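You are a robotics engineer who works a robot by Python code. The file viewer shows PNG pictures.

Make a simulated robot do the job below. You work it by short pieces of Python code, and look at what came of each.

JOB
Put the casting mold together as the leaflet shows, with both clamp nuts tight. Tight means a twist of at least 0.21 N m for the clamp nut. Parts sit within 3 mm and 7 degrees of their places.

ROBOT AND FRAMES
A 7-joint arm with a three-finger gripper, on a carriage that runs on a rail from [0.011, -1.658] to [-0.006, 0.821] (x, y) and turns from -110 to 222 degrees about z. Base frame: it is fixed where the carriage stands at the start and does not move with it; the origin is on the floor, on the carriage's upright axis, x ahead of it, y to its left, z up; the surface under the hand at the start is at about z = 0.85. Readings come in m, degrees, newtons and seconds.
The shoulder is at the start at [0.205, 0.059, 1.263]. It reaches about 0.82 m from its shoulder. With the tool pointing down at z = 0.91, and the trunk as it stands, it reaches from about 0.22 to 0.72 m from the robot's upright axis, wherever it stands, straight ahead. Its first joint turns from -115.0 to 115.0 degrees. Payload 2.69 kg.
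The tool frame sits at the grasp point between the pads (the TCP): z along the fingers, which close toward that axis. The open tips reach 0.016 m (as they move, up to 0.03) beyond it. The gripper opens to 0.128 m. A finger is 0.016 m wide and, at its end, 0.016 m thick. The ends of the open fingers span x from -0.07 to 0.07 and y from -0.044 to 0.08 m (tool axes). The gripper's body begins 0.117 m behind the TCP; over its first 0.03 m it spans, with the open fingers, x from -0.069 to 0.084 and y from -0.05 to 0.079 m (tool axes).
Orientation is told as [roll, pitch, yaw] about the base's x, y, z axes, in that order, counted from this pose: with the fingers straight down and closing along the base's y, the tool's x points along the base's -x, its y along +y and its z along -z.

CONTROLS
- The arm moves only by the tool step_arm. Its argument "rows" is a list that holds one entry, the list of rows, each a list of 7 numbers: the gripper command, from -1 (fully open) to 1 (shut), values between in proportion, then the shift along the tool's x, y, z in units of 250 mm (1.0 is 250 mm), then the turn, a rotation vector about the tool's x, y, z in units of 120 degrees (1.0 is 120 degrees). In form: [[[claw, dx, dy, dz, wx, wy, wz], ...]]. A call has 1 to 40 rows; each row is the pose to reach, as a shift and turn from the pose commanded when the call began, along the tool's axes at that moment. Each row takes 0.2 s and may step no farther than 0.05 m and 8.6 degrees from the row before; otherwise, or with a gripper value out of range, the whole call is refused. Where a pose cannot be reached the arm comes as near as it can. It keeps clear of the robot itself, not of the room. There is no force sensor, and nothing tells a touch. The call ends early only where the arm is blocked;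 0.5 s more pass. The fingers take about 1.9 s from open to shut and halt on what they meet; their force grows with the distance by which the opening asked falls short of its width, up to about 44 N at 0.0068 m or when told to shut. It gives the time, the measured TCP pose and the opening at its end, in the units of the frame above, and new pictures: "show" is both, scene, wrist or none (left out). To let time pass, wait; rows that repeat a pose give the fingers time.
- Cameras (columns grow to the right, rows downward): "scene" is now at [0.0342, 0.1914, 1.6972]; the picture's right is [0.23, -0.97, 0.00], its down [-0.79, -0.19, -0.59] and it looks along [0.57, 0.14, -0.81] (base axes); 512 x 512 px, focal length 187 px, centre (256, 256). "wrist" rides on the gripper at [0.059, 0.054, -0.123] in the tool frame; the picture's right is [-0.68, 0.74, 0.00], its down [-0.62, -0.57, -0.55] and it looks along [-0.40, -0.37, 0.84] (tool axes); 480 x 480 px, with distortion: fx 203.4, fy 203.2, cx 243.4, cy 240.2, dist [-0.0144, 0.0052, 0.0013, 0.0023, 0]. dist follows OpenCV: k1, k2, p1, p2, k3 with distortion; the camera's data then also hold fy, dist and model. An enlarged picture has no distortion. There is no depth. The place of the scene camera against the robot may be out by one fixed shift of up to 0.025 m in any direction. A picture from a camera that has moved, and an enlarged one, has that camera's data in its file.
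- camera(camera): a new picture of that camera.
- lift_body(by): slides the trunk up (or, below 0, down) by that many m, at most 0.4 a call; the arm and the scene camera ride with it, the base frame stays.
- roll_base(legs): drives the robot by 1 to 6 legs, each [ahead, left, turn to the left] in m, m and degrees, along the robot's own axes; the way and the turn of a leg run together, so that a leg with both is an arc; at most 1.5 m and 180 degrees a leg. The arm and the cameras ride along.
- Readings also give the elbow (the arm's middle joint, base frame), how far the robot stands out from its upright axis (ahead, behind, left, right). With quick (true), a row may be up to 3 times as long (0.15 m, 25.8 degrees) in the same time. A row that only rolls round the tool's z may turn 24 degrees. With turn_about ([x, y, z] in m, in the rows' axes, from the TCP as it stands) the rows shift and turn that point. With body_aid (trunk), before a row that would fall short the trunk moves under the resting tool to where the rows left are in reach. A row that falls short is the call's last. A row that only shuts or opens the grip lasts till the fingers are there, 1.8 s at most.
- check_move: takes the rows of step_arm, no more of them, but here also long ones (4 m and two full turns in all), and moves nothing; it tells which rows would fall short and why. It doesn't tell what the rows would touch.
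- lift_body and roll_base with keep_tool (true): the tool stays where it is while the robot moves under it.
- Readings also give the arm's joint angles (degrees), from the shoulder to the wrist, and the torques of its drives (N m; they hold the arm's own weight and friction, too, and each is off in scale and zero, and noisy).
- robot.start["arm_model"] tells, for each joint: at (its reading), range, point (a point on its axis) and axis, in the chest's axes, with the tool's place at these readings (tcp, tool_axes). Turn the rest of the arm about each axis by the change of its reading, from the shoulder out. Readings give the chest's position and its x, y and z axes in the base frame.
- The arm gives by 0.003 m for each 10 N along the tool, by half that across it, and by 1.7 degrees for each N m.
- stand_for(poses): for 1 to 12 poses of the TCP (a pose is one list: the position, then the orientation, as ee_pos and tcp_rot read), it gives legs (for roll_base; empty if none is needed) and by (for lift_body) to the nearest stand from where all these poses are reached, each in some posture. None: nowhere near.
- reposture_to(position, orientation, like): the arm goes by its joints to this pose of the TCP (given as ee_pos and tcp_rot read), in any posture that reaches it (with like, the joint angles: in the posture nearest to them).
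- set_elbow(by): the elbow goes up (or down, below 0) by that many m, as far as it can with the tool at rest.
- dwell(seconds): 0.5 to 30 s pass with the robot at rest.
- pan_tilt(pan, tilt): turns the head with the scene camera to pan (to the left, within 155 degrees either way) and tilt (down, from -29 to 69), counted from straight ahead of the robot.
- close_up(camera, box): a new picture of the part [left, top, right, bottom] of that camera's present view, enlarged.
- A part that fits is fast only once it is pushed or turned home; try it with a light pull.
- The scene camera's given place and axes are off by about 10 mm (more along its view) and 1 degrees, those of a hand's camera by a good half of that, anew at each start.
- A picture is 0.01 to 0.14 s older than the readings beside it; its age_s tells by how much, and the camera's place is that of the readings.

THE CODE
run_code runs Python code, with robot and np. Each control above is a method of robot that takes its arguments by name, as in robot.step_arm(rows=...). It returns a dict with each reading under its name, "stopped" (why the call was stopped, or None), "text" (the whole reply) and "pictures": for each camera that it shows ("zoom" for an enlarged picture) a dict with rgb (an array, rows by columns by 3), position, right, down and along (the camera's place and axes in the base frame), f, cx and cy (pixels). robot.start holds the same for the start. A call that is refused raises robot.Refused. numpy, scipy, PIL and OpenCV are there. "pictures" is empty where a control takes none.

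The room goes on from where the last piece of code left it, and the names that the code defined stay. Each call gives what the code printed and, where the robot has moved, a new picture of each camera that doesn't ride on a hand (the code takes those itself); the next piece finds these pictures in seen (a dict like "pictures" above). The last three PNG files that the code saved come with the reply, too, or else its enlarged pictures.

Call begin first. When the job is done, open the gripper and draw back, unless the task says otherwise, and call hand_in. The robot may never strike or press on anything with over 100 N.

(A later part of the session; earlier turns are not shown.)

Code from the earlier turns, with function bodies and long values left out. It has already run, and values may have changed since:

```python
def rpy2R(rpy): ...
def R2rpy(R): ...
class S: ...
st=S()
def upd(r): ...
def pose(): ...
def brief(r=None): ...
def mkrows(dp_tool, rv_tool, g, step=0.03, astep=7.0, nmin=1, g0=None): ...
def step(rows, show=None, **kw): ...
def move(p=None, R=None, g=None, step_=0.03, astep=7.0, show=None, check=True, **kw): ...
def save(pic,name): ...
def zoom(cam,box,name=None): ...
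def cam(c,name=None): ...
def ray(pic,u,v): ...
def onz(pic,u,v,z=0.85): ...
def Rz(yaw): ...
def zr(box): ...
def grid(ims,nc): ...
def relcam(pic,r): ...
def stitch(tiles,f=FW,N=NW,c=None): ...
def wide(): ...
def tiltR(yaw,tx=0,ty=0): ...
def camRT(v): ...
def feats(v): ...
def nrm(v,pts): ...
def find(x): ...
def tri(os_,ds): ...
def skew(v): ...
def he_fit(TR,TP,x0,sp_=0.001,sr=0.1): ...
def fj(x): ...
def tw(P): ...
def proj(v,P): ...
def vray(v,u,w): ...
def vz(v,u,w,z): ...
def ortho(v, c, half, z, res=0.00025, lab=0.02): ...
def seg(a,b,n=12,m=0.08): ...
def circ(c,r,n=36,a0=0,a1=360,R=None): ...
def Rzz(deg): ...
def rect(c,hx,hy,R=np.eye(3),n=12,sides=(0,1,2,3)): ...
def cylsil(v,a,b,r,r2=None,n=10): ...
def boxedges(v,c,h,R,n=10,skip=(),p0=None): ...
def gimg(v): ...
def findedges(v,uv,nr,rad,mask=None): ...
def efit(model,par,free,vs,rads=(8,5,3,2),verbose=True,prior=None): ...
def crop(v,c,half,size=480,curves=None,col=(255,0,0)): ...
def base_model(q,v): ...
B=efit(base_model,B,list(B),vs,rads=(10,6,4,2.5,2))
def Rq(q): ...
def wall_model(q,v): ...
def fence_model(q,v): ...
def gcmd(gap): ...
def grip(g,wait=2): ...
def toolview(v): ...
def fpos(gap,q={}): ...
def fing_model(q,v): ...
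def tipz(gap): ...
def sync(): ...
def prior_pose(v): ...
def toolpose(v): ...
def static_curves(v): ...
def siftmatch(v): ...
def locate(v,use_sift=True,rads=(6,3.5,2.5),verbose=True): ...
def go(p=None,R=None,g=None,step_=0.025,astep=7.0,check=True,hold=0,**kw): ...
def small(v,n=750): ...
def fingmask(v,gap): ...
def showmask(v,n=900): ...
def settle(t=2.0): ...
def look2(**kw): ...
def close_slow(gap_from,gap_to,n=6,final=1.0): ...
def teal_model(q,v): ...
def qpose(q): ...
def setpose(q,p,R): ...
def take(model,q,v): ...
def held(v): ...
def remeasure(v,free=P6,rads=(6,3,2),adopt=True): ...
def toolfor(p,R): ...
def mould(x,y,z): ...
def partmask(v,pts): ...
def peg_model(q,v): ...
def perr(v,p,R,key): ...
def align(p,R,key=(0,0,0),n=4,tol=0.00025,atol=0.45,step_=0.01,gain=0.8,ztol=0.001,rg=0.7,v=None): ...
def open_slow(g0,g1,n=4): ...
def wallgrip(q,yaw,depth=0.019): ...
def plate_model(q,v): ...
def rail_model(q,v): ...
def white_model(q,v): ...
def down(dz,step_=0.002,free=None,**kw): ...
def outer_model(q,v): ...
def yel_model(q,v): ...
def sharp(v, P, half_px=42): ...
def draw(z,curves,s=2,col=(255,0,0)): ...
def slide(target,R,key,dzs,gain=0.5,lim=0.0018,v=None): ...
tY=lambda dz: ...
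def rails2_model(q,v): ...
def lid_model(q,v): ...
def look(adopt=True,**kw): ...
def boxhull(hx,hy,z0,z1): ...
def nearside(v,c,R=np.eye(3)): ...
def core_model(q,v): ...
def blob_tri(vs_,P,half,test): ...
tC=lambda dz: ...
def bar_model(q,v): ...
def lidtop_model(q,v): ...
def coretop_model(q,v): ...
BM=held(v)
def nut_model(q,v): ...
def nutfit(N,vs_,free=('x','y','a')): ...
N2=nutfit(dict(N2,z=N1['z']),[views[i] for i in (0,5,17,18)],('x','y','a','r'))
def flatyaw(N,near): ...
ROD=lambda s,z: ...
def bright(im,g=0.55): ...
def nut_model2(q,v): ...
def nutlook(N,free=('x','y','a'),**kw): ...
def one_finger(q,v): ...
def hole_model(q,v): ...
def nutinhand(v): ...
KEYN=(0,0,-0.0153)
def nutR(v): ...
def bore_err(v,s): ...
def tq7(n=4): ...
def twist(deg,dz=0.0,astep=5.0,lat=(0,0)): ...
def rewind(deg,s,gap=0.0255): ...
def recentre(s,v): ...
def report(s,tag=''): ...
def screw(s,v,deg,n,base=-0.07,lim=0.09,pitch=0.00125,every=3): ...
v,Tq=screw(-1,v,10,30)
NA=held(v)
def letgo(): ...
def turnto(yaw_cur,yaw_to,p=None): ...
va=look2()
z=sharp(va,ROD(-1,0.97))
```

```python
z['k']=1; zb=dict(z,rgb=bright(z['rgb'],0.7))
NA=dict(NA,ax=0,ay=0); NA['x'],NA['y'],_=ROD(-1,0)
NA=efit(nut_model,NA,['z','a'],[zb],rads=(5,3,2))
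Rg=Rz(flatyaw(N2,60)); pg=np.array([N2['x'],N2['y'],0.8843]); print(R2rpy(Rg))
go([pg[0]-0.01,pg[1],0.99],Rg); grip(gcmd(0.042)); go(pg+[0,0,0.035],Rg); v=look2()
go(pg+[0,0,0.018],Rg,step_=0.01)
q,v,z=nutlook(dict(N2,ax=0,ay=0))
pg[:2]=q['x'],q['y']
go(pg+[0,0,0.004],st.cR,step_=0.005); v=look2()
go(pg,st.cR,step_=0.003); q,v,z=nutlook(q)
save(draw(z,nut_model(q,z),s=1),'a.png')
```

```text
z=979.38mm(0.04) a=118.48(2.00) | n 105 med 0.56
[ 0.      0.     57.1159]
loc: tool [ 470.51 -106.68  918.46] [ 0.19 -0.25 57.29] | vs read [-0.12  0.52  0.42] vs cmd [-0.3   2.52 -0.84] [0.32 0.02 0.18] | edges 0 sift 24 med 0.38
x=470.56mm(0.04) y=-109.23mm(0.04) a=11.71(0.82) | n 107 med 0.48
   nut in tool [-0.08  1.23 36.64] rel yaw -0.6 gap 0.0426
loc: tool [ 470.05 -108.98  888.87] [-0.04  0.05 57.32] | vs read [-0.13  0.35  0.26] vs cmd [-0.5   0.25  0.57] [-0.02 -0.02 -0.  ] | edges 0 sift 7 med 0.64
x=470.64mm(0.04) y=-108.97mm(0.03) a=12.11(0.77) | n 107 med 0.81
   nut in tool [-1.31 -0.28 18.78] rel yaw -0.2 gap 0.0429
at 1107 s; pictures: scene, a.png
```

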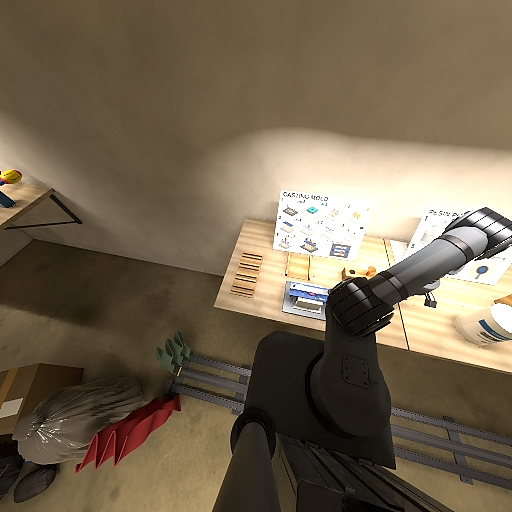

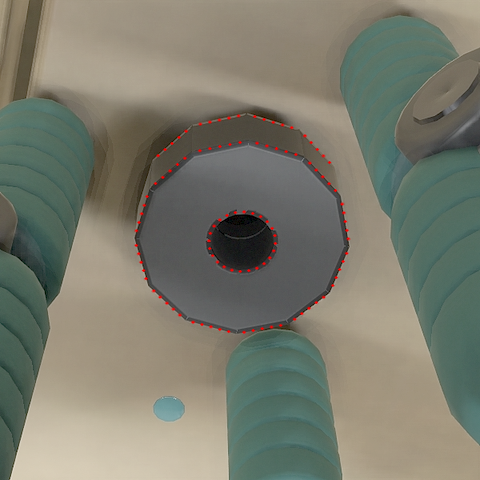

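```python
go(st.cp+st.cR@np.array([-0.0008,-0.0002,0])); settle(1)
close_slow(0.042,0.0245,10,final=None)
q,v,z=nutlook(q); take(nut_model,q,v)
st.hull=np.vstack([circ([0,0,0.001],0.016,12),circ([0,0,-0.011],0.016,12)])
go(st.cp+[0,0,0.03],step_=0.005); go([st.cp[0],st.cp[1],1.05])
go([0.42,0.15,1.05],Rz(90)); go(ROD(1,1.05),Rz(125)); v=look2(); brief()
z,q=nutinhand(v)
go(*toolfor(ROD(1,0.9845+0.0153+0.012),nutR(v)),step_=0.006)
v=align(ROD(1,0.9845+0.0153+0.003),nutR(v),key=KEYN,n=3,tol=0.0004,gain=0.6,atol=np.array([0.4,0.4,5])); brief()
z=sharp(v,qpose(held(v))[0]); save(draw(dict(z,rgb=bright(z['rgb'],0.7)),nut_model(held(v),z)+base_model(B,z)),'a.png')
```

```text
gap 0.0286 -> 0.0286
x=471.31mm(0.05) y=-110.61mm(0.06) a=8.58(1.13) | n 95 med 1.15
   nut in tool [-0.18 -0.39 18.33] rel yaw -3.7 gap 0.0286
in hand [-0.18 -0.39 18.33] [  0.11  -0.02 -48.75]
loc: tool [ 383.31  327.26 1050.29] [  0.05  -0.05 124.65] | vs read [-0.35  0.36 -0.68] vs cmd [2.22 0.83 0.29] [ 0.01  0.07 -0.35] | edges 462 sift 60 med 0.39
t 1122.9 pos [0.3834, 0.3271, 1.0513] rot [0.1, 0.0, 124.7] gap 0.0286 stopped None
   q [-56.1, 61.0, 12.1, 139.2, -8.4, 33.3, -138.5] tq [-0.04, -0.11, -8.77, -3.79, 0.07, 0.14, -0.1] elbow [0.241, 0.3397, 1.5177]
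x=383.61mm(0.05) y=327.55mm(0.04) a=76.64(1.02) | n 85 med 0.55
in hand [-0.06 -0.42 18.33] [  0.11  -0.02 -48.02]
  part err mm [-0.66  0.25  9.5 ] deg [ 0.16 -0.3  -0.02] | vs read [0.  0.9 1.3]
  part err mm [0.2  0.5  0.35] deg [ 0.14 -0.26 -0.02] | vs read [-0.3  0.6 -0.7]
  part err mm [ 0.4  -0.45  0.14] deg [ 0.14 -0.29 -0.02] | vs read [0.5 0.6 0.4]
  part err mm [-0.22 -0.07  0.06] deg [ 0.15 -0.29 -0.02] | vs read [0.5 0.4 0.3]
t 1133.7 pos [0.3789, 0.3256, 1.02] rot [-0.4, 0.1, 124.7] gap 0.0286 stopped None
   q [-63.9, 71.5, 19.8, 137.7, -5.9, 25.5, -139.5] tq [0.15, -0.09, -9.4, -3.05, 0.05, 0.19, -0.1] elbow [0.2582, 0.341, 1.5038]
at 1134 s; pictures: scene, a.png
```

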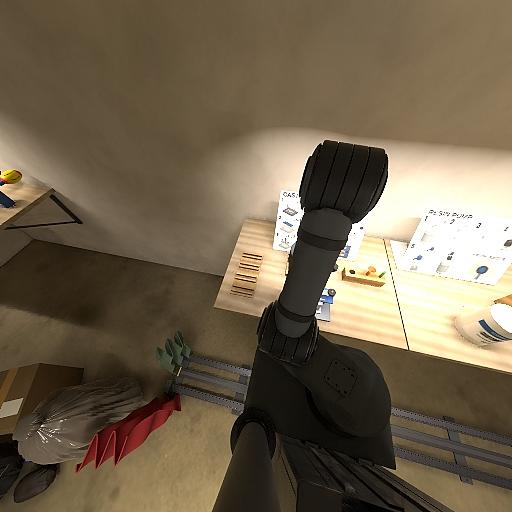

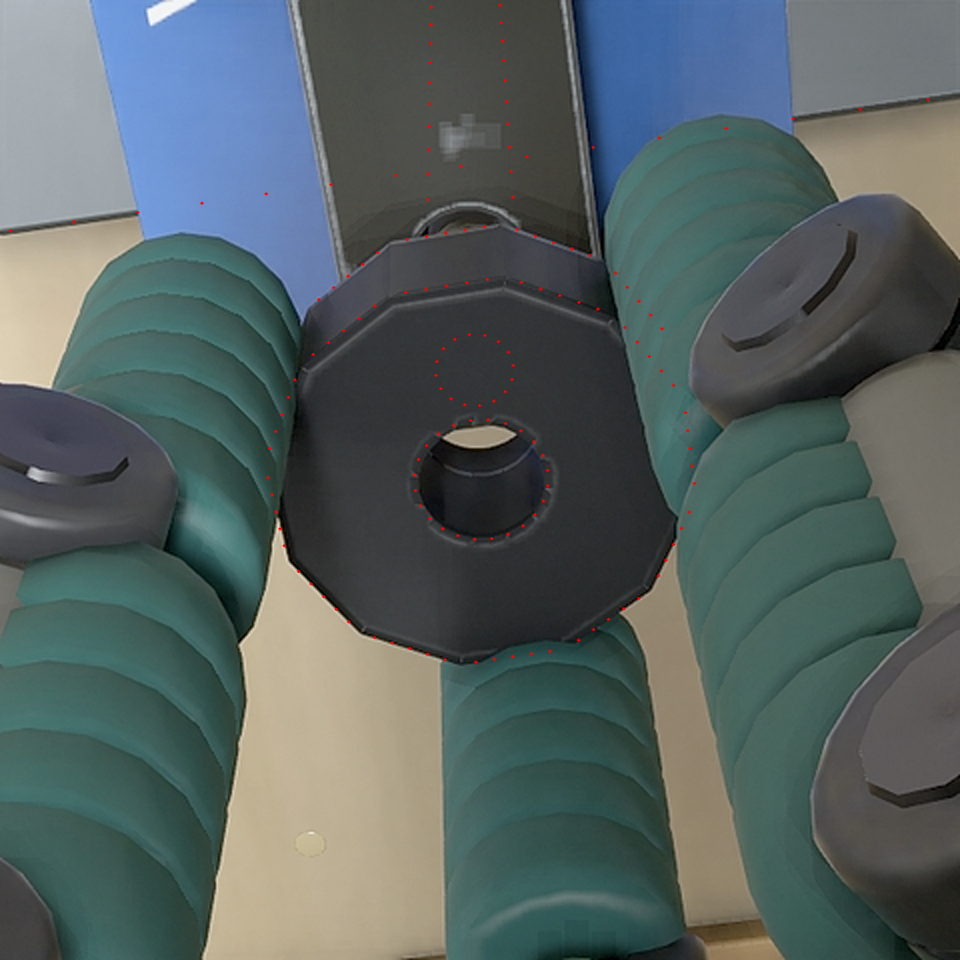

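```python
for dz in [0.002,0.002,0.002,0.003,0.004,0.004,0.002,0.001,0.001,0.001,0.001]:
    v=down(dz)
    if (v['tp']-st.cp)[2]>0.0013: break
print((bore_err(v,1)*1e3).round(2))
if held(v)['z']<0.9842:
    for i in range(10):
        ex=(v['tp']-st.cp)[2]
        twist(30,float(np.clip(0.0013-ex,0,0.0006))); m,a=tq7(3); v=report(1,'T=%.2f'%(m+0.07))
        if abs(m+0.08)>0.15 or st.r['joint angles'][6]>140: break
z=sharp(v,qpose(held(v))[0]); save(draw(dict(z,rgb=bright(z['rgb'],0.7)),nut_model(held(v),z),s=1),'a.png')
```

```text
down: tool vs cmd [0.04 0.11 0.06] part(mould frame) [  -0.26   71.96 1000.92] tq [-0.02, -0.21, -9.61, -3.37, 0.11, 0.17, -0.07] gap 0.0286
  down: tool vs cmd [ 0.02  0.02 -0.05] part(mould frame) [ -0.28  71.88 998.81] tq [0.11, 0.03, -9.49, -3.14, 0.11, 0.13, -0.09] gap 0.0286
  down: tool vs cmd [ 0.03  0.04 -0.05] part(mould frame) [ -0.27  71.9  996.81] tq [-0.13, -0.29, -9.35, -3.08, 0.09, 0.2, -0.02] gap 0.0286
  down: tool vs cmd [ 0.18 -0.1  -0.93] part(mould frame) [ -0.12  71.75 992.93] tq [-0.06, -0.27, -9.58, -2.91, 0.05, 0.19, -0.08] gap 0.0286
  down: tool vs cmd [ 0.05  0.56 -0.58] part(mould frame) [ -0.24  72.4  989.28] tq [-0.6, -0.86, -9.7, -2.58, 0.18, 0.28, -0.08] gap 0.0286
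  down: tool vs cmd [-0.02  0.21 -0.43] part(mould frame) [ -0.3   72.06 985.43] tq [-0.43, -0.35, -9.86, -2.71, 0.21, 0.26, -0.11] gap 0.0286
  down: tool vs cmd [ 0.21 -0.17 -0.06] part(mould frame) [ -0.13  71.67 983.8 ] tq [-0.22, -0.84, -9.09, -2.52, 0.1, 0.48, -0.12] gap 0.0286
  down: tool vs cmd [ 0.18 -0.23  0.84] part(mould frame) [ -0.14  71.64 983.7 ] tq [-0.33, -0.07, -7.68, -1.69, 0.11, 0.27, -0.07] gap 0.0286
  down: tool vs cmd [ 0.2  -0.19  1.93] part(mould frame) [ -0.13  71.67 983.79] tq [-0.45, -0.78, -8.0, -2.12, 0.16, 0.44, -0.05] gap 0.0286
[ -0.07  -0.26 -16.01]
T=0.01 yaw 95.1 cmd 94.6 q7 -108.8 nut [ -0.3   -0.3  983.82] tool-cmd [ 0.  -0.1  2. ] gap 0.0286
T=0.01 yaw 65.0 cmd 64.6 q7 -78.9 nut [ -0.46   0.01 983.7 ] tool-cmd [-0.2  0.2  1.8] gap 0.0286
T=0.00 yaw 35.0 cmd 34.6 q7 -49.6 nut [ -0.37  -0.17 983.45] tool-cmd [-0.1  0.   1.6] gap 0.0286
T=-0.02 yaw 4.8 cmd 4.6 q7 -19.4 nut [ -0.52  -0.14 983.53] tool-cmd [-0.2  0.   1.7] gap 0.0286
T=-0.06 yaw -25.2 cmd -25.4 q7 10.4 nut [ -0.47  -0.01 983.41] tool-cmd [-0.2  0.1  1.5] gap 0.0286
T=0.00 yaw -54.9 cmd -55.4 q7 39.9 nut [ -0.3   -0.05 983.43] tool-cmd [0.  0.1 1.6] gap 0.0286
T=0.06 yaw -85.1 cmd -85.4 q7 69.6 nut [ -0.09   0.2  983.41] tool-cmd [0.2 0.4 1.5] gap 0.0286
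T=-0.02 yaw -114.9 cmd -115.4 q7 99.6 nut [ -0.01  -0.08 983.11] tool-cmd [0.3 0.1 1.3] gap 0.0286
T=-0.02 yaw -145.0 cmd -145.4 q7 129.3 nut [  0.08  -0.08 982.77] tool-cmd [0.3 0.1 1. ] gap 0.0286
T=-0.04 yaw -174.9 cmd -175.4 q7 158.8 nut [  0.25   0.02 982.99] tool-cmd [0.6 0.2 1.5] gap 0.0286
at 1182 s; pictures: scene, a.png
```

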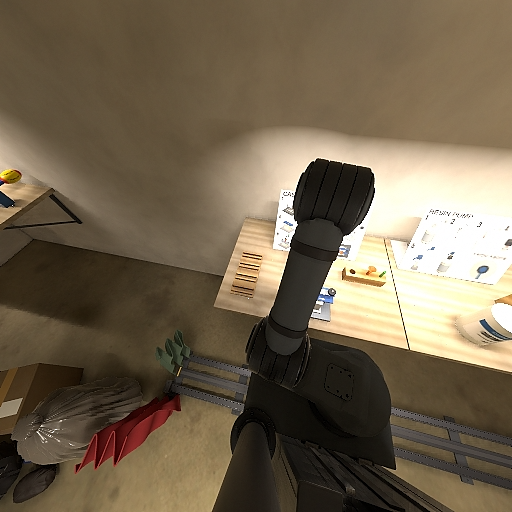

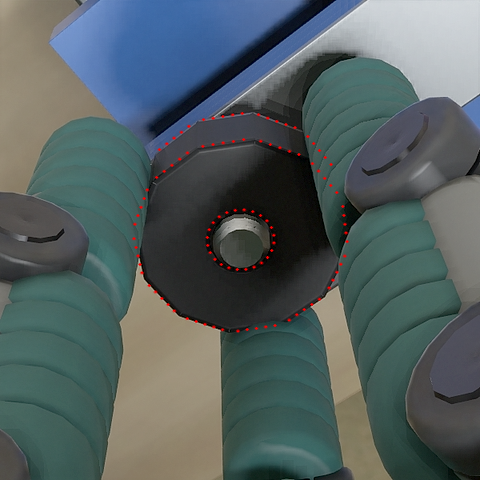

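```python
for k in range(2):
    st.nz=held(v)['z']; st.hp[:2]=0
    v=rewind(300,1); v=recentre(1,v)
    v,Tq=screw(1,v,20,15,every=3)
    if abs(Tq)>0.09: break
z=sharp(v,qpose(held(v))[0]); save(draw(dict(z,rgb=bright(z['rgb'],0.7)),[],s=1),'a.png')
```

```text
gap 0.0403
x=380.91mm(0.04) y=326.00mm(0.03) a=74.21(0.73) | n 102 med 0.36
  free nut vs rod [ -0.19  -0.43 982.99] in tool [ 0.07  0.11 18.01]
gap 0.0284 -> 0.0284
regrip yaw 124.7 cmd 124.6 q7 -137.7 nut [ -0.49   0.29 982.63] tool-cmd [-0.3  0.8 -0.4] gap 0.0284
  nut in tool [ 0.52 -0.24 17.97]
centred yaw 124.7 cmd 124.6 q7 -137.2 nut [  0.02  -0.01 983.05] tool-cmd [0.  0.  0.4] gap 0.0284
T=[0.02, -0.02, -0.06] yaw 64.8 cmd 64.6 q7 -79.3 nut [ -0.29  -0.08 982.94] tool-cmd [-0.3 -0.1  0.5] gap 0.0284
T=[0.03, -0.01, 0.03] yaw 4.7 cmd 4.6 q7 -19.3 nut [ -0.39  -0.17 982.89] tool-cmd [-0.4 -0.2  0.6] gap 0.0284
T=[0.03, -0.03, 0.02] yaw -55.4 cmd -55.4 q7 40.0 nut [ -0.3   -0.1  982.74] tool-cmd [-0.3 -0.1  0.6] gap 0.0284
T=[-0.02, 0.05, 0.01] yaw -115.3 cmd -115.4 q7 99.1 nut [ -0.     0.09 982.36] tool-cmd [0.  0.1 0.3] gap 0.0284
T=[-0.0, 0.06, 0.03] yaw -175.2 cmd -175.4 q7 159.3 nut [  0.26  -0.07 982.22] tool-cmd [0.3 0.  0.4] gap 0.0284
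gap 0.0396
x=380.86mm(0.04) y=325.85mm(0.03) a=70.92(0.78) | n 109 med 0.43
  free nut vs rod [ -0.23  -0.57 982.22] in tool [ 0.95  0.06 16.89]
gap 0.0283 -> 0.0283
regrip yaw 124.9 cmd 124.6 q7 -138.7 nut [  0.14   0.46 981.35] tool-cmd [ 0.6  0.8 -0.9] gap 0.0283
  nut in tool [ 0.31  0.37 17.09]
centred yaw 124.9 cmd 124.6 q7 -138.3 nut [ -0.02  -0.03 982.08] tool-cmd [-0.  -0.   0.2] gap 0.0283
T=[0.01, 0.04, 0.03] yaw 65.0 cmd 64.6 q7 -78.6 nut [ -0.08  -0.11 981.81] tool-cmd [-0.1 -0.   0.2] gap 0.0289
T=[0.03, 0.03, 0.01] yaw 4.8 cmd 4.6 q7 -18.8 nut [ -0.24  -0.34 981.83] tool-cmd [-0.2 -0.3  0.5] gap 0.0289
T=[0.02, -0.04, -0.04] yaw -55.1 cmd -55.4 q7 39.9 nut [ -0.23  -0.45 981.67] tool-cmd [-0.1 -0.5  0.5] gap 0.0287
T=[-0.04, -0.0, 0.01] yaw -115.4 cmd -115.4 q7 100.1 nut [ -0.34   0.02 981.23] tool-cmd [-0.3  0.   0.2] gap 0.0285
T=[0.0, 0.0, 0.02] yaw -175.2 cmd -175.4 q7 160.5 nut [ -0.09   0.32 981.21] tool-cmd [-0.   0.4  0.5] gap 0.0285
at 1290 s; pictures: scene, a.png
```

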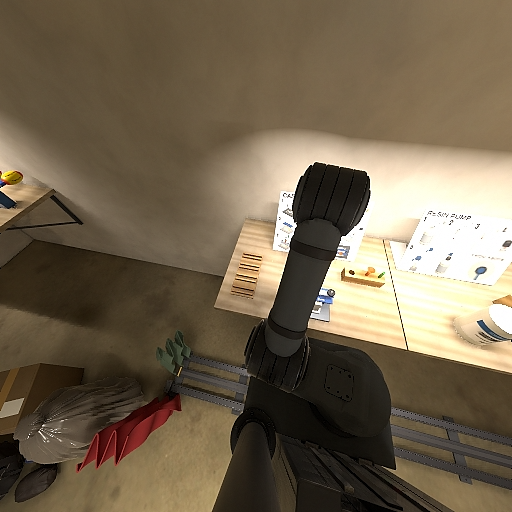

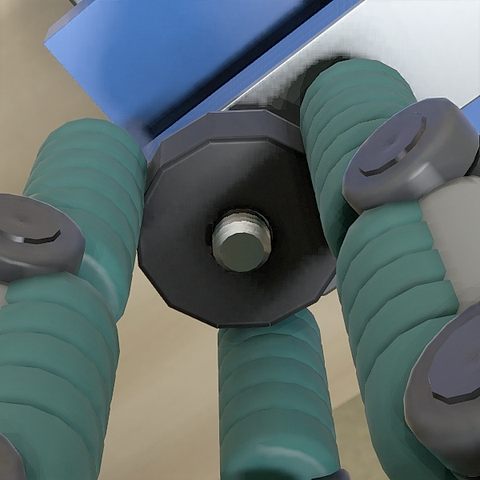

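```python
def freenut(s,v,a0=None):
    N=dict(st.hq,ax=0,ay=0); N['x'],N['y'],_=ROD(s,0); best=None
    z=sharp(v,ROD(s,st.nz)); z['k']=1
    for zz_ in (st.nz-0.001,st.nz):
        for a in range(0,30,6):
            q=efit(nut_model,dict(N,z=zz_,a=a),['z','a'],[z],rads=(3,),verbose=False)
            cs=[c for c in nut_model(q,z) if np.isfinite(c).all()]; uv=[proj(z,c) for c in cs]; tg=np.vstack([np.gradient(u,axis=0) for u in uv]); tg/=np.linalg.norm(tg,axis=1)[:,None]
            s_,ok=findedges(z,np.vstack(uv),np.c_[-tg[:,1],tg[:,0]],3); sc_=np.minimum(np.abs(s_),1.5).mean()
            if best is None or sc_<best[0]: best=(sc_,q)
    q=efit(nut_model,best[1],['z','a'],[z],rads=(3,2)); return q,z
def rewind2(deg,s,gap=0.0245):
    v=st.v; ex=(v['tp']-st.cp)[2]; go(st.cp+[0,0,ex]); open_slow(0.0255,0.040,3); st.hp[:2]=0
    n=int(np.ceil(deg/100))
    for _ in range(n): twist(-deg/n,astep=8.4)
    return regrip(s,gap)
def regrip(s,gap):
    v=look2(verbose=False); q,z=freenut(s,v); st.nz=q['z']; st.N=q
    yaw=flatyaw(q,R2rpy(st.cR)[2]-5)
    go(ROD(s,q['z']+0.0183),Rz(yaw)); settle(1.5)
    close_slow(0.040,gap,6,final=None); settle(1); v=report(s,'regrip'); return recentre(s,v)
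st.nz=0.9805
v=rewind2(300,1)
v,Tq=screw(1,v,8,40,every=4)
z=sharp(v,qpose(held(v))[0]); save(draw(dict(z,rgb=bright(z['rgb'],0.7)),[],s=1),'a.png')
```

```text
gap 0.04
z=979.92mm(0.11) a=9.31(1.02) | n 102 med 0.78
gap 0.0284 -> 0.0284
regrip yaw 114.6 cmd 114.3 q7 -129.2 nut [ -0.49  -0.42 981.1 ] tool-cmd [-0.5 -0.4 -0. ] gap 0.0284
  nut in tool [-0.18 -0.62 18.27]
centred yaw 114.6 cmd 114.3 q7 -129.5 nut [ -0.03  -0.01 979.97] tool-cmd [-0.1 -0.   0.3] gap 0.0284
T=[0.03, -0.06, 0.03, 0.0] yaw 82.3 cmd 82.3 q7 -97.1 nut [ -0.1   -0.06 980.05] tool-cmd [-0.2 -0.1  0.6] gap 0.0284
T=[0.04, -0.04, -0.02, -0.05] yaw 50.3 cmd 50.3 q7 -64.7 nut [ -0.13  -0.12 979.84] tool-cmd [-0.2 -0.1  0.4] gap 0.0284
T=[-0.03, 0.03, -0.05, -0.04] yaw 18.6 cmd 18.3 q7 -33.0 nut [ -0.24  -0.15 979.98] tool-cmd [-0.3 -0.1  0.7] gap 0.0284
T=[-0.04, 0.0, -0.03, 0.02] yaw -13.6 cmd -13.7 q7 -1.3 nut [ -0.3   -0.24 979.94] tool-cmd [-0.4 -0.3  0.7] gap 0.0284
T=[-0.02, -0.06, -0.02, -0.04] yaw -45.3 cmd -45.7 q7 30.3 nut [ -0.06  -0.1  979.84] tool-cmd [-0.1 -0.1  0.7] gap 0.0284
T=[-0.02, -0.03, -0.01, -0.04] yaw -77.4 cmd -77.7 q7 62.3 nut [ -0.1   -0.11 979.8 ] tool-cmd [-0.2 -0.1  0.7] gap 0.0284
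T=[-0.07, 0.01, 0.01, -0.07] yaw -109.7 cmd -109.7 q7 94.0 nut [  0.05  -0.1  979.42] tool-cmd [-0.  -0.1  0.5] gap 0.0284
T=[-0.01, -0.01, -0.06, -0.01] yaw -141.4 cmd -141.7 q7 125.8 nut [ -0.11  -0.15 979.14] tool-cmd [-0.2 -0.1  0.3] gap 0.0284
T=[-0.02, -0.02, 0.0, -0.02] yaw -173.6 cmd -173.7 q7 158.0 nut [ -0.01   0.01 979.38] tool-cmd [-0.1  0.1  0.7] gap 0.0284
T=[-0.04] yaw 178.6 cmd 178.3 q7 165.9 nut [ -0.01   0.13 979.23] tool-cmd [-0.1  0.2  0.5] gap 0.0284
at 1372 s; pictures: scene, a.png
```

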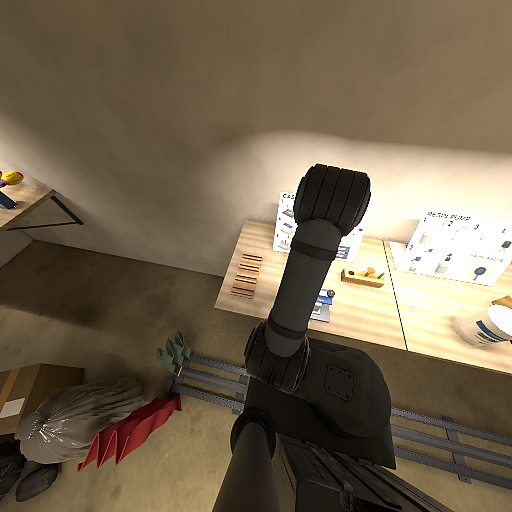

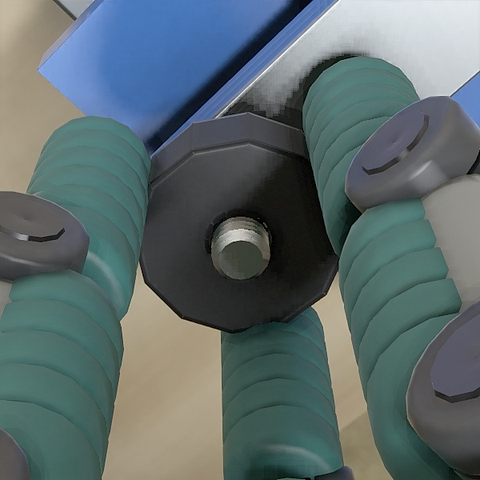

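```python
st.nz=0.9793
v=rewind2(300,1)
v,Tq=screw(1,v,6,50,every=5,base=-0.085)
z=sharp(v,qpose(held(v))[0]); save(draw(dict(z,rgb=bright(z['rgb'],0.7)),[],s=1),'a.png')
```

```text
gap 0.0399
z=978.84mm(0.12) a=10.60(1.12) | n 94 med 0.89
gap 0.0285 -> 0.0285
regrip yaw 115.6 cmd 115.6 q7 -128.6 nut [ -0.06   0.56 978.85] tool-cmd [-0.1  0.5 -0. ] gap 0.0285
  nut in tool [ 0.54  0.19 18.28]
centred yaw 115.6 cmd 115.6 q7 -128.8 nut [ -0.     0.01 978.86] tool-cmd [-0.  -0.   0.3] gap 0.0285
T=[-0.02, 0.03, -0.03, -0.01, 0.02] yaw 85.5 cmd 85.6 q7 -98.8 nut [ -0.1   -0.09 978.84] tool-cmd [-0.1 -0.1  0.4] gap 0.0285
T=[-0.03, -0.01, 0.04, -0.01, -0.01] yaw 55.9 cmd 55.6 q7 -68.8 nut [ -0.06   0.04 978.72] tool-cmd [0.  0.1 0.4] gap 0.0285
T=[-0.07, 0.04, -0.01, -0.06, -0.01] yaw 25.5 cmd 25.6 q7 -39.0 nut [ -0.11  -0.21 978.79] tool-cmd [-0.1 -0.2  0.6] gap 0.0285
T=[-0.05, 0.02, -0.08, 0.04, 0.01] yaw -4.2 cmd -4.4 q7 -9.7 nut [ -0.1   -0.41 978.66] tool-cmd [-0.1 -0.4  0.5] gap 0.0285
T=[-0.01, 0.05, 0.03, -0.01, -0.01] yaw -34.2 cmd -34.4 q7 19.9 nut [  0.01  -0.27 978.77] tool-cmd [ 0.1 -0.2  0.7] gap 0.0285
T=[0.06, -0.03, -0.01, 0.02, 0.01] yaw -64.3 cmd -64.4 q7 49.3 nut [  0.01  -0.46 978.17] tool-cmd [ 0.1 -0.5  0.2] gap 0.0285
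T=[0.04, 0.03, 0.01, 0.02, -0.01] yaw -94.4 cmd -94.4 q7 78.8 nut [ -0.08  -0.34 978.19] tool-cmd [-0.  -0.4  0.4] gap 0.0285
T=[-0.01, 0.0, 0.01, 0.03, 0.01] yaw -124.2 cmd -124.4 q7 108.3 nut [ -0.15  -0.33 978.15] tool-cmd [-0.2 -0.4  0.5] gap 0.0285
T=[-0.04, 0.03, 0.02, 0.0, -0.01] yaw -154.2 cmd -154.4 q7 138.1 nut [ -0.02   0.2  977.96] tool-cmd [-0.1  0.2  0.4] gap 0.0285
T=[0.06, 0.04, 0.05, 0.03] yaw -178.3 cmd -178.4 q7 162.3 nut [  0.16   0.25 978.  ] tool-cmd [0.1 0.2 0.5] gap 0.0285
at 1475 s; pictures: scene, a.png
```

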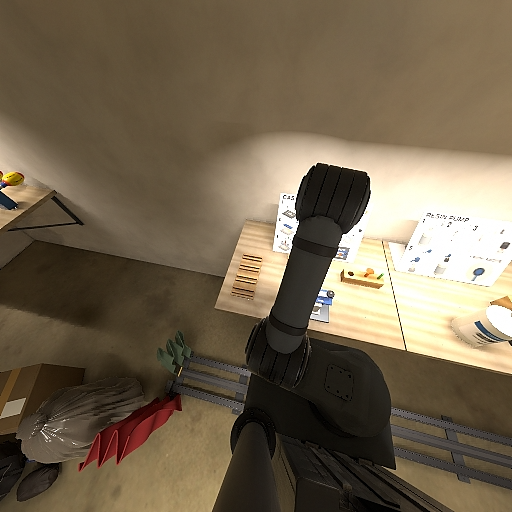

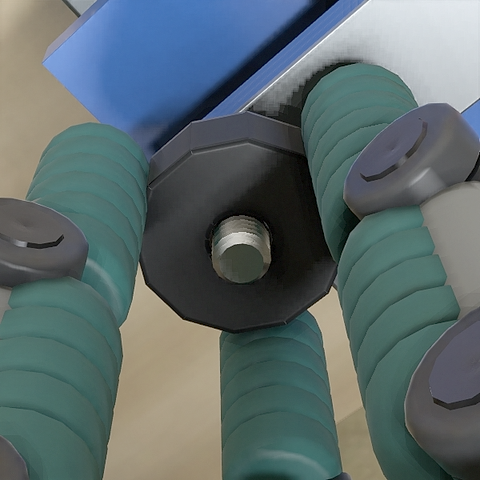

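```python
NB=dict(st.N,z=0.978)
letgo(); turnto(-178,-20,[0.42,0.40,1.05]); grip(-1)
go([0.41,0.55,1.05],Rz(-30)); go([0.41,0.55,0.96],Rz(-30)); va=look2(); brief()
z=sharp(va,ROD(1,0.97))
save(crop(dict(z,rgb=bright(z['rgb'],0.7)),ROD(1,0.968),0.028,900,[circ(ROD(1,zz_),0.008,24) for zz_ in (0.9642,)]+bar_model(BM,z)),'a.png'); save(small(va,700),'b.png')
```

```text
gap 0.0421
loc: tool [408.8  548.16 961.58] [ -0.06   0.09 -29.98] | vs read [1.14 0.   0.2 ] vs cmd [-1.2  -1.84  1.58] [-0.    0.11  0.02] | edges 753 sift 32 med 0.43
t 1490.5 pos [0.4082, 0.5477, 0.961] rot [0.0, 0.0, -30.1] gap 0.1274 stopped None
   q [-84.2, 56.5, 47.2, 104.9, -8.2, 32.3, 49.2] tq [-0.16, -0.31, -14.51, -3.82, 0.07, 0.15, -0.08] elbow [0.2824, 0.4826, 1.4317]
at 1490 s; pictures: scene, a.png, b.png
```

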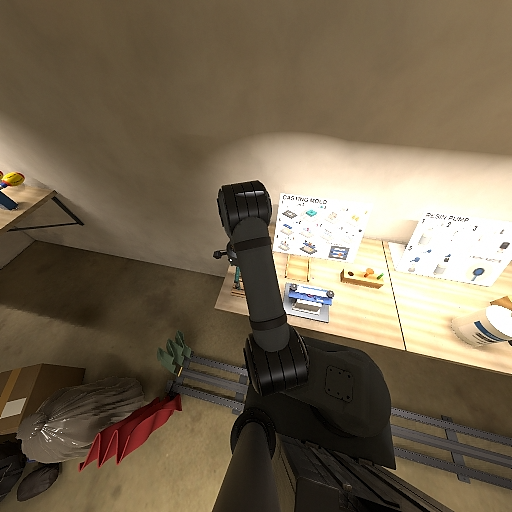

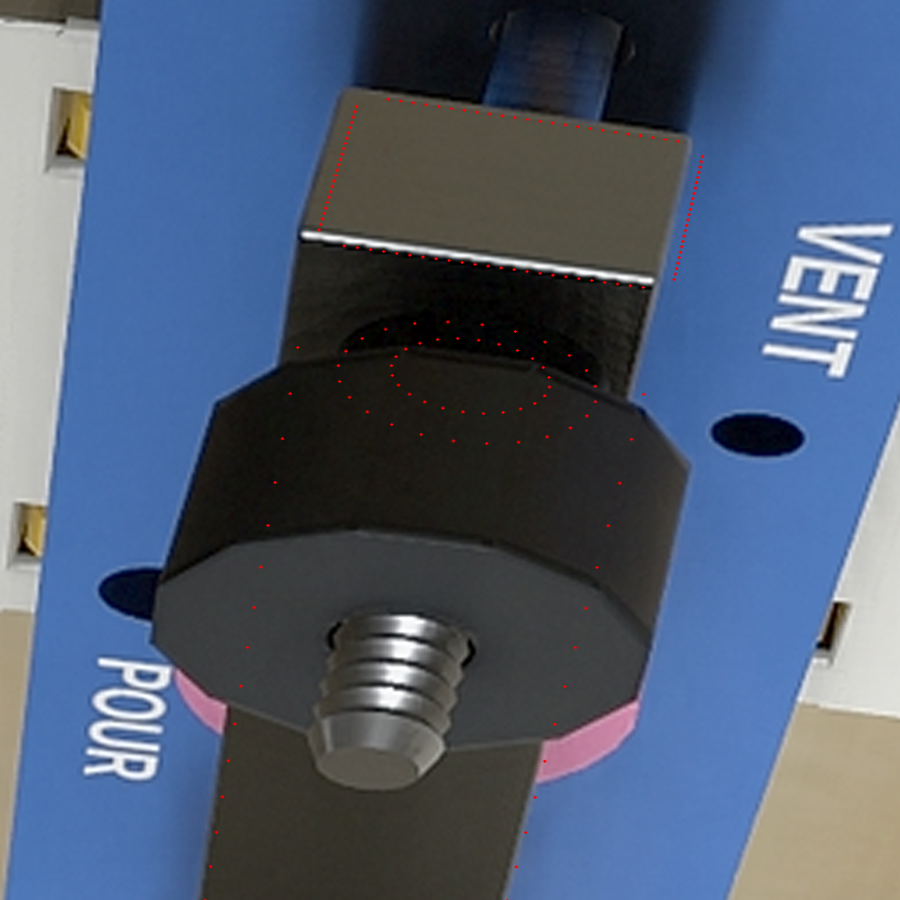

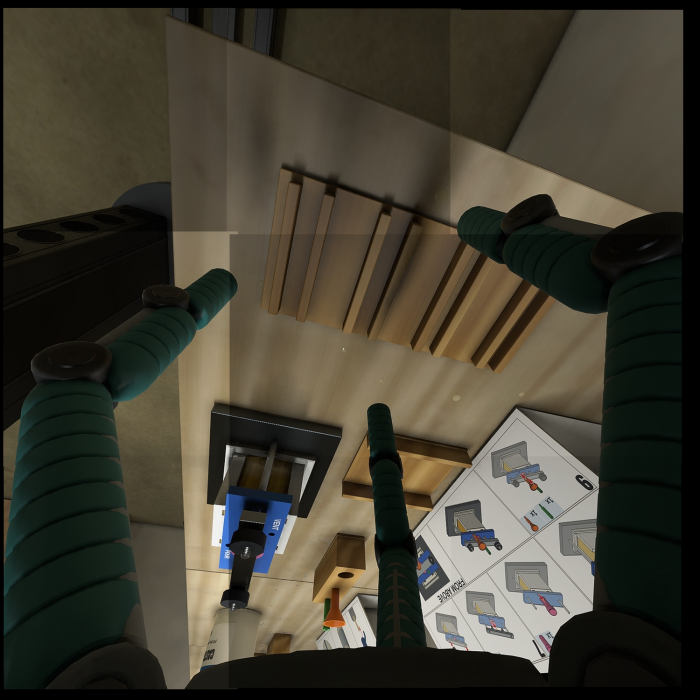

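```python
z['k']=1; zb=dict(z,rgb=bright(z['rgb'],0.7)); NB.update(efit(nut_model,NB,['z','a'],[zb],rads=(5,3,2)))
BM.update(efit(bar_model,BM,['x','a'],[va],rads=(5,3,2)))
go([0.41,0.55,1.05]); grip(gcmd(0.040)); turnto(-30,115,ROD(1,1.05))
go(ROD(1,1.02),step_=0.01); v=look2(); go(ROD(1,0.9965),step_=0.006)
st.nz=0.978; st.hp=np.array([0,0,0.0183]); st.hull=np.vstack([circ([0,0,0.001],0.016,12),circ([0,0,-0.011],0.016,12)])
settle(1); m0,a=tq7(12); print('free torque',round(m0,3))
v=regrip(1,0.0245); m0b,a=tq7(12); print('gripped torque',round(m0b,3))
def tighten(s,deg,n,goal,base):
    for i in range(n):
        twist(deg,0.00125*deg/360,astep=2); m,a=tq7(8); T_=m-base
        v=look(verbose=False,adopt=False,use_sift=False); z=sharp(v,ROD(s,st.nz)); z['k']=1
        N=dict(st.N,a=st.N['a']-deg); N=efit(nut_model,N,['a','z'],[z],rads=(4,2),verbose=False); st.N=dict(N,z=st.nz)
        print('T=%.3f'%T_,'cmd %.1f tool %.1f q7 %.1f nut %.1f z %.2f'%(R2rpy(st.cR)[2],R2rpy(v['tR'])[2],st.r['joint angles'][6],N['a'],N['z']*1e3),'gap',st.r['finger_gap'],((v['tp']-st.cp)*1e3).round(1))
        if T_>goal or st.r['joint angles'][6]>160: break
    return v,z,T_
v,z,T_=tighten(1,5,14,0.13,-0.09)
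save(draw(dict(z,rgb=bright(z['rgb'],0.7)),nut_model(st.N,z),s=1),'a.png')
```

```text
z=978.67mm(0.04) a=14.25(2.41) | n 104 med 0.56
x=381.69mm(0.10) a=1.17(0.09) | n 148 med 0.37
loc: tool [ 381.11  328.11 1018.94] [ -0.01   0.23 114.89] | vs read [ 0.42 -0.18  0.12] vs cmd [ 0.02  1.68 -1.06] [-0.21 -0.1  -0.11] | edges 558 sift 52 med 0.39
free torque -0.082
z=977.60mm(0.08) a=15.71(0.73) | n 90 med 0.45
gap 0.0285 -> 0.0285
regrip yaw 120.9 cmd 120.7 q7 -133.6 nut [  0.78  -0.31 977.09] tool-cmd [ 0.8 -0.3 -0.5] gap 0.0285
  nut in tool [-0.66  0.51 17.79]
centred yaw 120.9 cmd 120.7 q7 -133.7 nut [ -0.    -0.02 977.61] tool-cmd [ 0.  -0.   0.3] gap 0.0285
gripped torque -0.06
T=0.020 cmd 115.7 tool 116.1 q7 -128.3 nut 10.2 z 977.94 gap 0.0285 [0.  0.1 0.2]
T=0.031 cmd 110.7 tool 111.0 q7 -123.3 nut 5.2 z 978.39 gap 0.0285 [0.1 0.2 0.5]
T=0.048 cmd 105.7 tool 105.9 q7 -118.2 nut 0.1 z 978.10 gap 0.0285 [0.1 0.1 0.4]
T=0.025 cmd 100.7 tool 101.1 q7 -113.5 nut -4.9 z 977.61 gap 0.0285 [ 0.1 -0.1  0.6]
T=0.010 cmd 95.7 tool 95.8 q7 -108.4 nut -10.1 z 978.07 gap 0.0285 [0.1 0.1 0.5]
T=0.039 cmd 90.7 tool 90.9 q7 -103.7 nut -14.3 z 977.95 gap 0.0285 [ 0.1 -0.1  0.7]
T=0.024 cmd 85.7 tool 86.0 q7 -98.6 nut -19.9 z 978.46 gap 0.0285 [0.2 0.2 0.5]
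T=0.044 cmd 80.7 tool 80.7 q7 -93.5 nut -25.1 z 978.32 gap 0.0285 [0.1 0.  0.5]
T=0.050 cmd 75.7 tool 76.0 q7 -88.9 nut -29.7 z 978.26 gap 0.0285 [ 0.3 -0.   0.6]
T=0.049 cmd 70.7 tool 71.1 q7 -84.0 nut -36.1 z 978.49 gap 0.0285 [ 0.  -0.1  1. ]
T=0.066 cmd 65.7 tool 65.9 q7 -78.9 nut -40.4 z 978.40 gap 0.0285 [0.3 0.1 0.4]
T=0.010 cmd 60.7 tool 61.0 q7 -74.4 nut -45.2 z 978.43 gap 0.0285 [0.3 0.2 0.3]
T=0.071 cmd 55.7 tool 55.9 q7 -69.2 nut -50.0 z 978.57 gap 0.0285 [0.4 0.2 0.3]
T=0.041 cmd 50.7 tool 50.7 q7 -63.6 nut -55.4 z 978.44 gap 0.0285 [0.3 0.3 0.4]
at 1585 s; pictures: scene, a.png
```

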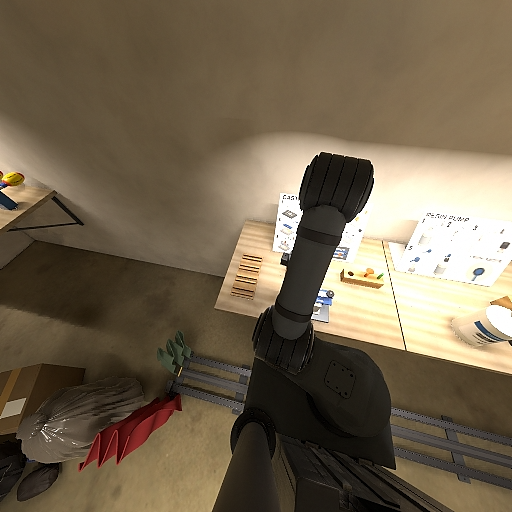

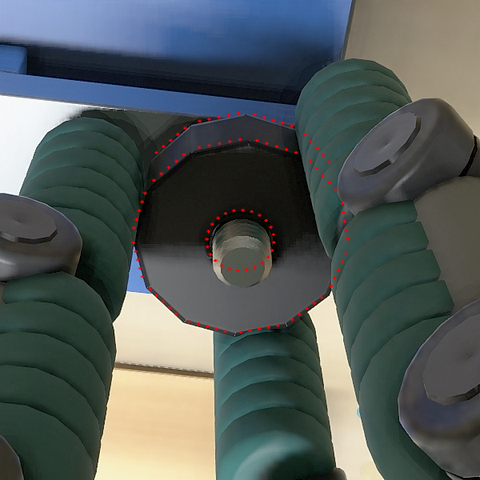

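```python
v,z,T_=tighten(1,5,30,0.13,-0.085)
save(draw(dict(z,rgb=bright(z['rgb'],0.7)),nut_model(st.N,z),s=1),'a.png')
```

```text
T=0.031 cmd 45.7 tool 46.1 q7 -60.0 nut -59.8 z 978.48 gap 0.0285 [0.4 0.  0.1]
T=0.085 cmd 40.7 tool 40.7 q7 -55.5 nut -63.7 z 978.48 gap 0.0285 [0.3 0.1 0.4]
T=0.041 cmd 35.7 tool 35.9 q7 -50.9 nut -68.5 z 978.39 gap 0.0285 [0.3 0.1 0.4]
T=0.065 cmd 30.7 tool 31.0 q7 -46.0 nut -74.1 z 977.88 gap 0.0285 [0.3 0.3 0.4]
T=0.033 cmd 25.7 tool 25.9 q7 -40.9 nut -82.5 z 978.04 gap 0.0285 [0.3 0.2 0.5]
T=0.045 cmd 20.7 tool 21.0 q7 -36.5 nut -87.3 z 977.81 gap 0.0285 [0.1 0.3 0.5]
T=0.025 cmd 15.7 tool 15.8 q7 -30.7 nut -92.2 z 977.73 gap 0.0285 [0.2 0.3 0.5]
T=0.015 cmd 10.7 tool 10.9 q7 -24.7 nut -94.7 z 977.90 gap 0.0285 [0.  0.1 0.4]
T=0.089 cmd 5.7 tool 5.9 q7 -19.8 nut -98.8 z 978.06 gap 0.0285 [ 0.  -0.   0.6]
T=0.039 cmd 0.7 tool 0.8 q7 -15.1 nut -104.4 z 977.71 gap 0.0285 [-0.4  0.1  0.5]
T=0.064 cmd -4.3 tool -4.1 q7 -10.1 nut -108.4 z 977.37 gap 0.0285 [-0.5  0.4  0.5]
T=0.079 cmd -9.3 tool -9.0 q7 -5.9 nut -113.2 z 977.62 gap 0.0285 [-0.3  0.3  0.6]
T=0.081 cmd -14.3 tool -14.0 q7 -0.6 nut -118.3 z 978.28 gap 0.0285 [-0.  -0.   0.8]
T=0.090 cmd -19.3 tool -19.0 q7 5.1 nut -122.4 z 977.52 gap 0.0285 [-0.2  0.5  0.6]
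T=0.086 cmd -24.3 tool -23.9 q7 9.1 nut -127.3 z 977.71 gap 0.0285 [-0.2  0.3  0.6]
T=0.095 cmd -29.3 tool -29.1 q7 15.5 nut -131.8 z 977.65 gap 0.0285 [-0.1  0.5  0.6]
T=0.070 cmd -34.3 tool -33.9 q7 19.7 nut -138.1 z 977.58 gap 0.0285 [0.2 0.4 0.5]
T=0.116 cmd -39.3 tool -39.0 q7 24.9 nut -143.1 z 977.34 gap 0.0285 [0.3 0.4 0.2]
T=0.126 cmd -44.3 tool -43.9 q7 29.1 nut -146.8 z 977.20 gap 0.0285 [0.2 0.3 0. ]
T=0.129 cmd -49.3 tool -49.0 q7 34.4 nut -151.5 z 977.20 gap 0.0285 [0.2 0.3 0.1]
T=0.165 cmd -54.3 tool -54.0 q7 39.5 nut -155.7 z 977.03 gap 0.0285 [ 0.3  0.2 -0.4]
at 1678 s; pictures: scene, a.png
```

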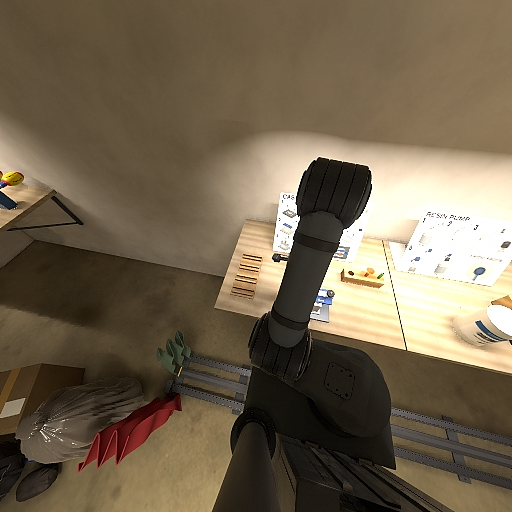

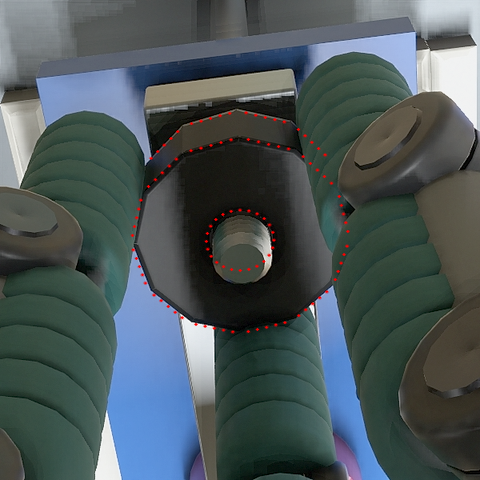

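```python
NB=dict(st.N,z=0.9774)
def gotonut(s,N,yaw_cur,yaw_to):
    turnto(yaw_cur,yaw_to,ROD(s,1.05)); go(ROD(s,1.02),step_=0.01); v=look2(); go(ROD(s,N['z']+0.0185),step_=0.006)
    st.nz=N['z']; st.hp=np.array([0,0,0.0183]); st.hull=np.vstack([circ([0,0,0.001],0.016,12),circ([0,0,-0.011],0.016,12)])
    settle(1); m0,a=tq7(12); print('free torque',round(m0,3))
letgo(); gotonut(-1,NA,-54,105)
v=regrip(-1,0.0245)
v,z,T_=tighten(-1,5,36,0.17,-0.085)
save(draw(dict(z,rgb=bright(z['rgb'],0.7)),nut_model(st.N,z),s=1),'a.png')
```

```text
gap 0.0423
loc: tool [ 382.9   184.29 1019.07] [ -0.04  -0.26 105.22] | vs read [ 0.71 -0.49 -0.2 ] vs cmd [ 0.95  1.8  -0.93] [0.26 0.03 0.22] | edges 557 sift 119 med 0.35
free torque -0.073
z=979.70mm(0.12) a=17.99(1.21) | n 82 med 0.76
gap 0.0286 -> 0.0286
regrip yaw 93.0 cmd 93.0 q7 -134.1 nut [  0.37   0.68 979.37] tool-cmd [ 0.3  0.6 -0.3] gap 0.0286
  nut in tool [ 0.66  0.41 17.97]
centred yaw 92.9 cmd 93.0 q7 -133.8 nut [ -0.28   0.04 979.61] tool-cmd [-0.3  0.   0.2] gap 0.0286
T=0.009 cmd 88.0 tool 88.2 q7 -128.8 nut 19.2 z 979.59 gap 0.0286 [-0.1  0.2 -0.4]
T=0.045 cmd 83.0 tool 83.1 q7 -123.7 nut 17.1 z 979.75 gap 0.0286 [-0.5  0.1  0.7]
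T=0.014 cmd 78.0 tool 78.0 q7 -118.6 nut 12.2 z 979.82 gap 0.0286 [-0.5  0.1  0.8]
T=0.034 cmd 73.0 tool 73.1 q7 -113.7 nut 4.5 z 978.75 gap 0.0286 [-0.9 -0.3  0.4]
T=0.043 cmd 68.0 tool 67.9 q7 -108.6 nut -1.0 z 979.81 gap 0.0286 [-1.1  0.1  0.2]
T=0.044 cmd 63.0 tool 62.9 q7 -103.5 nut -6.2 z 979.70 gap 0.0286 [-1.   0.3  0. ]
T=0.043 cmd 58.0 tool 58.0 q7 -98.5 nut -10.5 z 980.16 gap 0.0286 [-0.3  0.6  0.9]
T=0.059 cmd 53.0 tool 52.9 q7 -93.5 nut -11.6 z 979.87 gap 0.0286 [0.5 0.7 0.7]
T=0.062 cmd 48.0 tool 48.3 q7 -88.9 nut -17.9 z 980.27 gap 0.0286 [0.4 0.9 1.1]
T=0.049 cmd 43.0 tool 43.0 q7 -83.7 nut -22.9 z 980.46 gap 0.0286 [0.2 0.8 1.8]
T=0.045 cmd 38.0 tool 37.9 q7 -78.2 nut -27.8 z 980.20 gap 0.0286 [0.3 0.9 1.2]
T=0.044 cmd 33.0 tool 33.1 q7 -73.4 nut -32.9 z 979.68 gap 0.0286 [0.7 0.7 0.5]
T=0.016 cmd 28.0 tool 27.9 q7 -67.4 nut -39.0 z 980.22 gap 0.0286 [0.6 1.1 1.2]
T=0.033 cmd 23.0 tool 23.0 q7 -63.1 nut -44.5 z 980.40 gap 0.0286 [0.5 1.  1.6]
T=0.014 cmd 18.0 tool 18.1 q7 -58.3 nut -53.7 z 979.99 gap 0.0286 [0.7 1.  1.2]
T=0.056 cmd 13.0 tool 13.1 q7 -53.4 nut -60.0 z 979.78 gap 0.0286 [0.8 0.9 1.2]
T=0.026 cmd 8.0 tool 8.1 q7 -48.6 nut -65.5 z 980.13 gap 0.0286 [0.7 1.2 1.6]
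T=0.040 cmd 3.0 tool 3.1 q7 -43.9 nut -72.8 z 979.82 gap 0.0286 [0.7 1.1 1.6]
T=0.062 cmd -2.0 tool -2.0 q7 -38.8 nut -84.3 z 979.62 gap 0.0286 [ 0.2  1.6 -0.6]
T=0.043 cmd -7.0 tool -7.4 q7 -33.6 nut -94.0 z 979.41 gap 0.0286 [0.2 0.7 1.6]
T=0.053 cmd -12.0 tool -12.2 q7 -28.6 nut -105.0 z 979.68 gap 0.0286 [0.2 0.8 1. ]
T=0.041 cmd -17.0 tool -17.2 q7 -23.4 nut -111.2 z 979.88 gap 0.0286 [0.1 0.7 0.9]
T=0.056 cmd -22.0 tool -22.1 q7 -18.6 nut -121.3 z 979.19 gap 0.0286 [1.  0.9 1. ]
T=0.038 cmd -27.0 tool -27.3 q7 -13.7 nut -132.8 z 979.85 gap 0.0286 [1.  0.8 0.7]
T=0.036 cmd -32.0 tool -32.1 q7 -9.1 nut -136.6 z 979.26 gap 0.0286 [0.4 0.4 1.2]
T=0.046 cmd -37.0 tool -37.1 q7 -3.7 nut -139.2 z 979.46 gap 0.0286 [0.9 0.8 0.6]
T=0.056 cmd -42.0 tool -42.0 q7 1.2 nut -145.3 z 979.06 gap 0.0286 [ 0.9  0.6 -0.3]
T=0.053 cmd -47.0 tool -47.2 q7 6.7 nut -147.2 z 979.53 gap 0.0286 [1.1 0.5 0.7]
T=0.083 cmd -52.0 tool -52.2 q7 11.8 nut -154.9 z 979.34 gap 0.0286 [1.  0.6 0.4]
T=0.064 cmd -57.0 tool -57.2 q7 16.9 nut -163.7 z 979.33 gap 0.0286 [1.  0.6 0.5]
T=0.096 cmd -62.0 tool -62.2 q7 21.0 nut -167.6 z 979.54 gap 0.0286 [0.9 0.6 0.3]
T=0.046 cmd -67.0 tool -67.2 q7 26.0 nut -174.2 z 979.14 gap 0.0286 [0.8 0.3 0.1]
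T=0.085 cmd -72.0 tool -72.2 q7 31.0 nut -177.8 z 979.66 gap 0.0286 [0.8 0.5 0.5]
T=0.050 cmd -77.0 tool -77.1 q7 36.3 nut -181.2 z 979.50 gap 0.0286 [1.  0.4 0.5]
T=0.090 cmd -82.0 tool -82.1 q7 41.3 nut -187.8 z 979.14 gap 0.0286 [0.8 0.5 0.2]
T=0.094 cmd -87.0 tool -87.0 q7 46.2 nut -189.5 z 979.10 gap 0.0286 [0.4 0.7 0.1]
at 1866 s; pictures: scene, a.png
```

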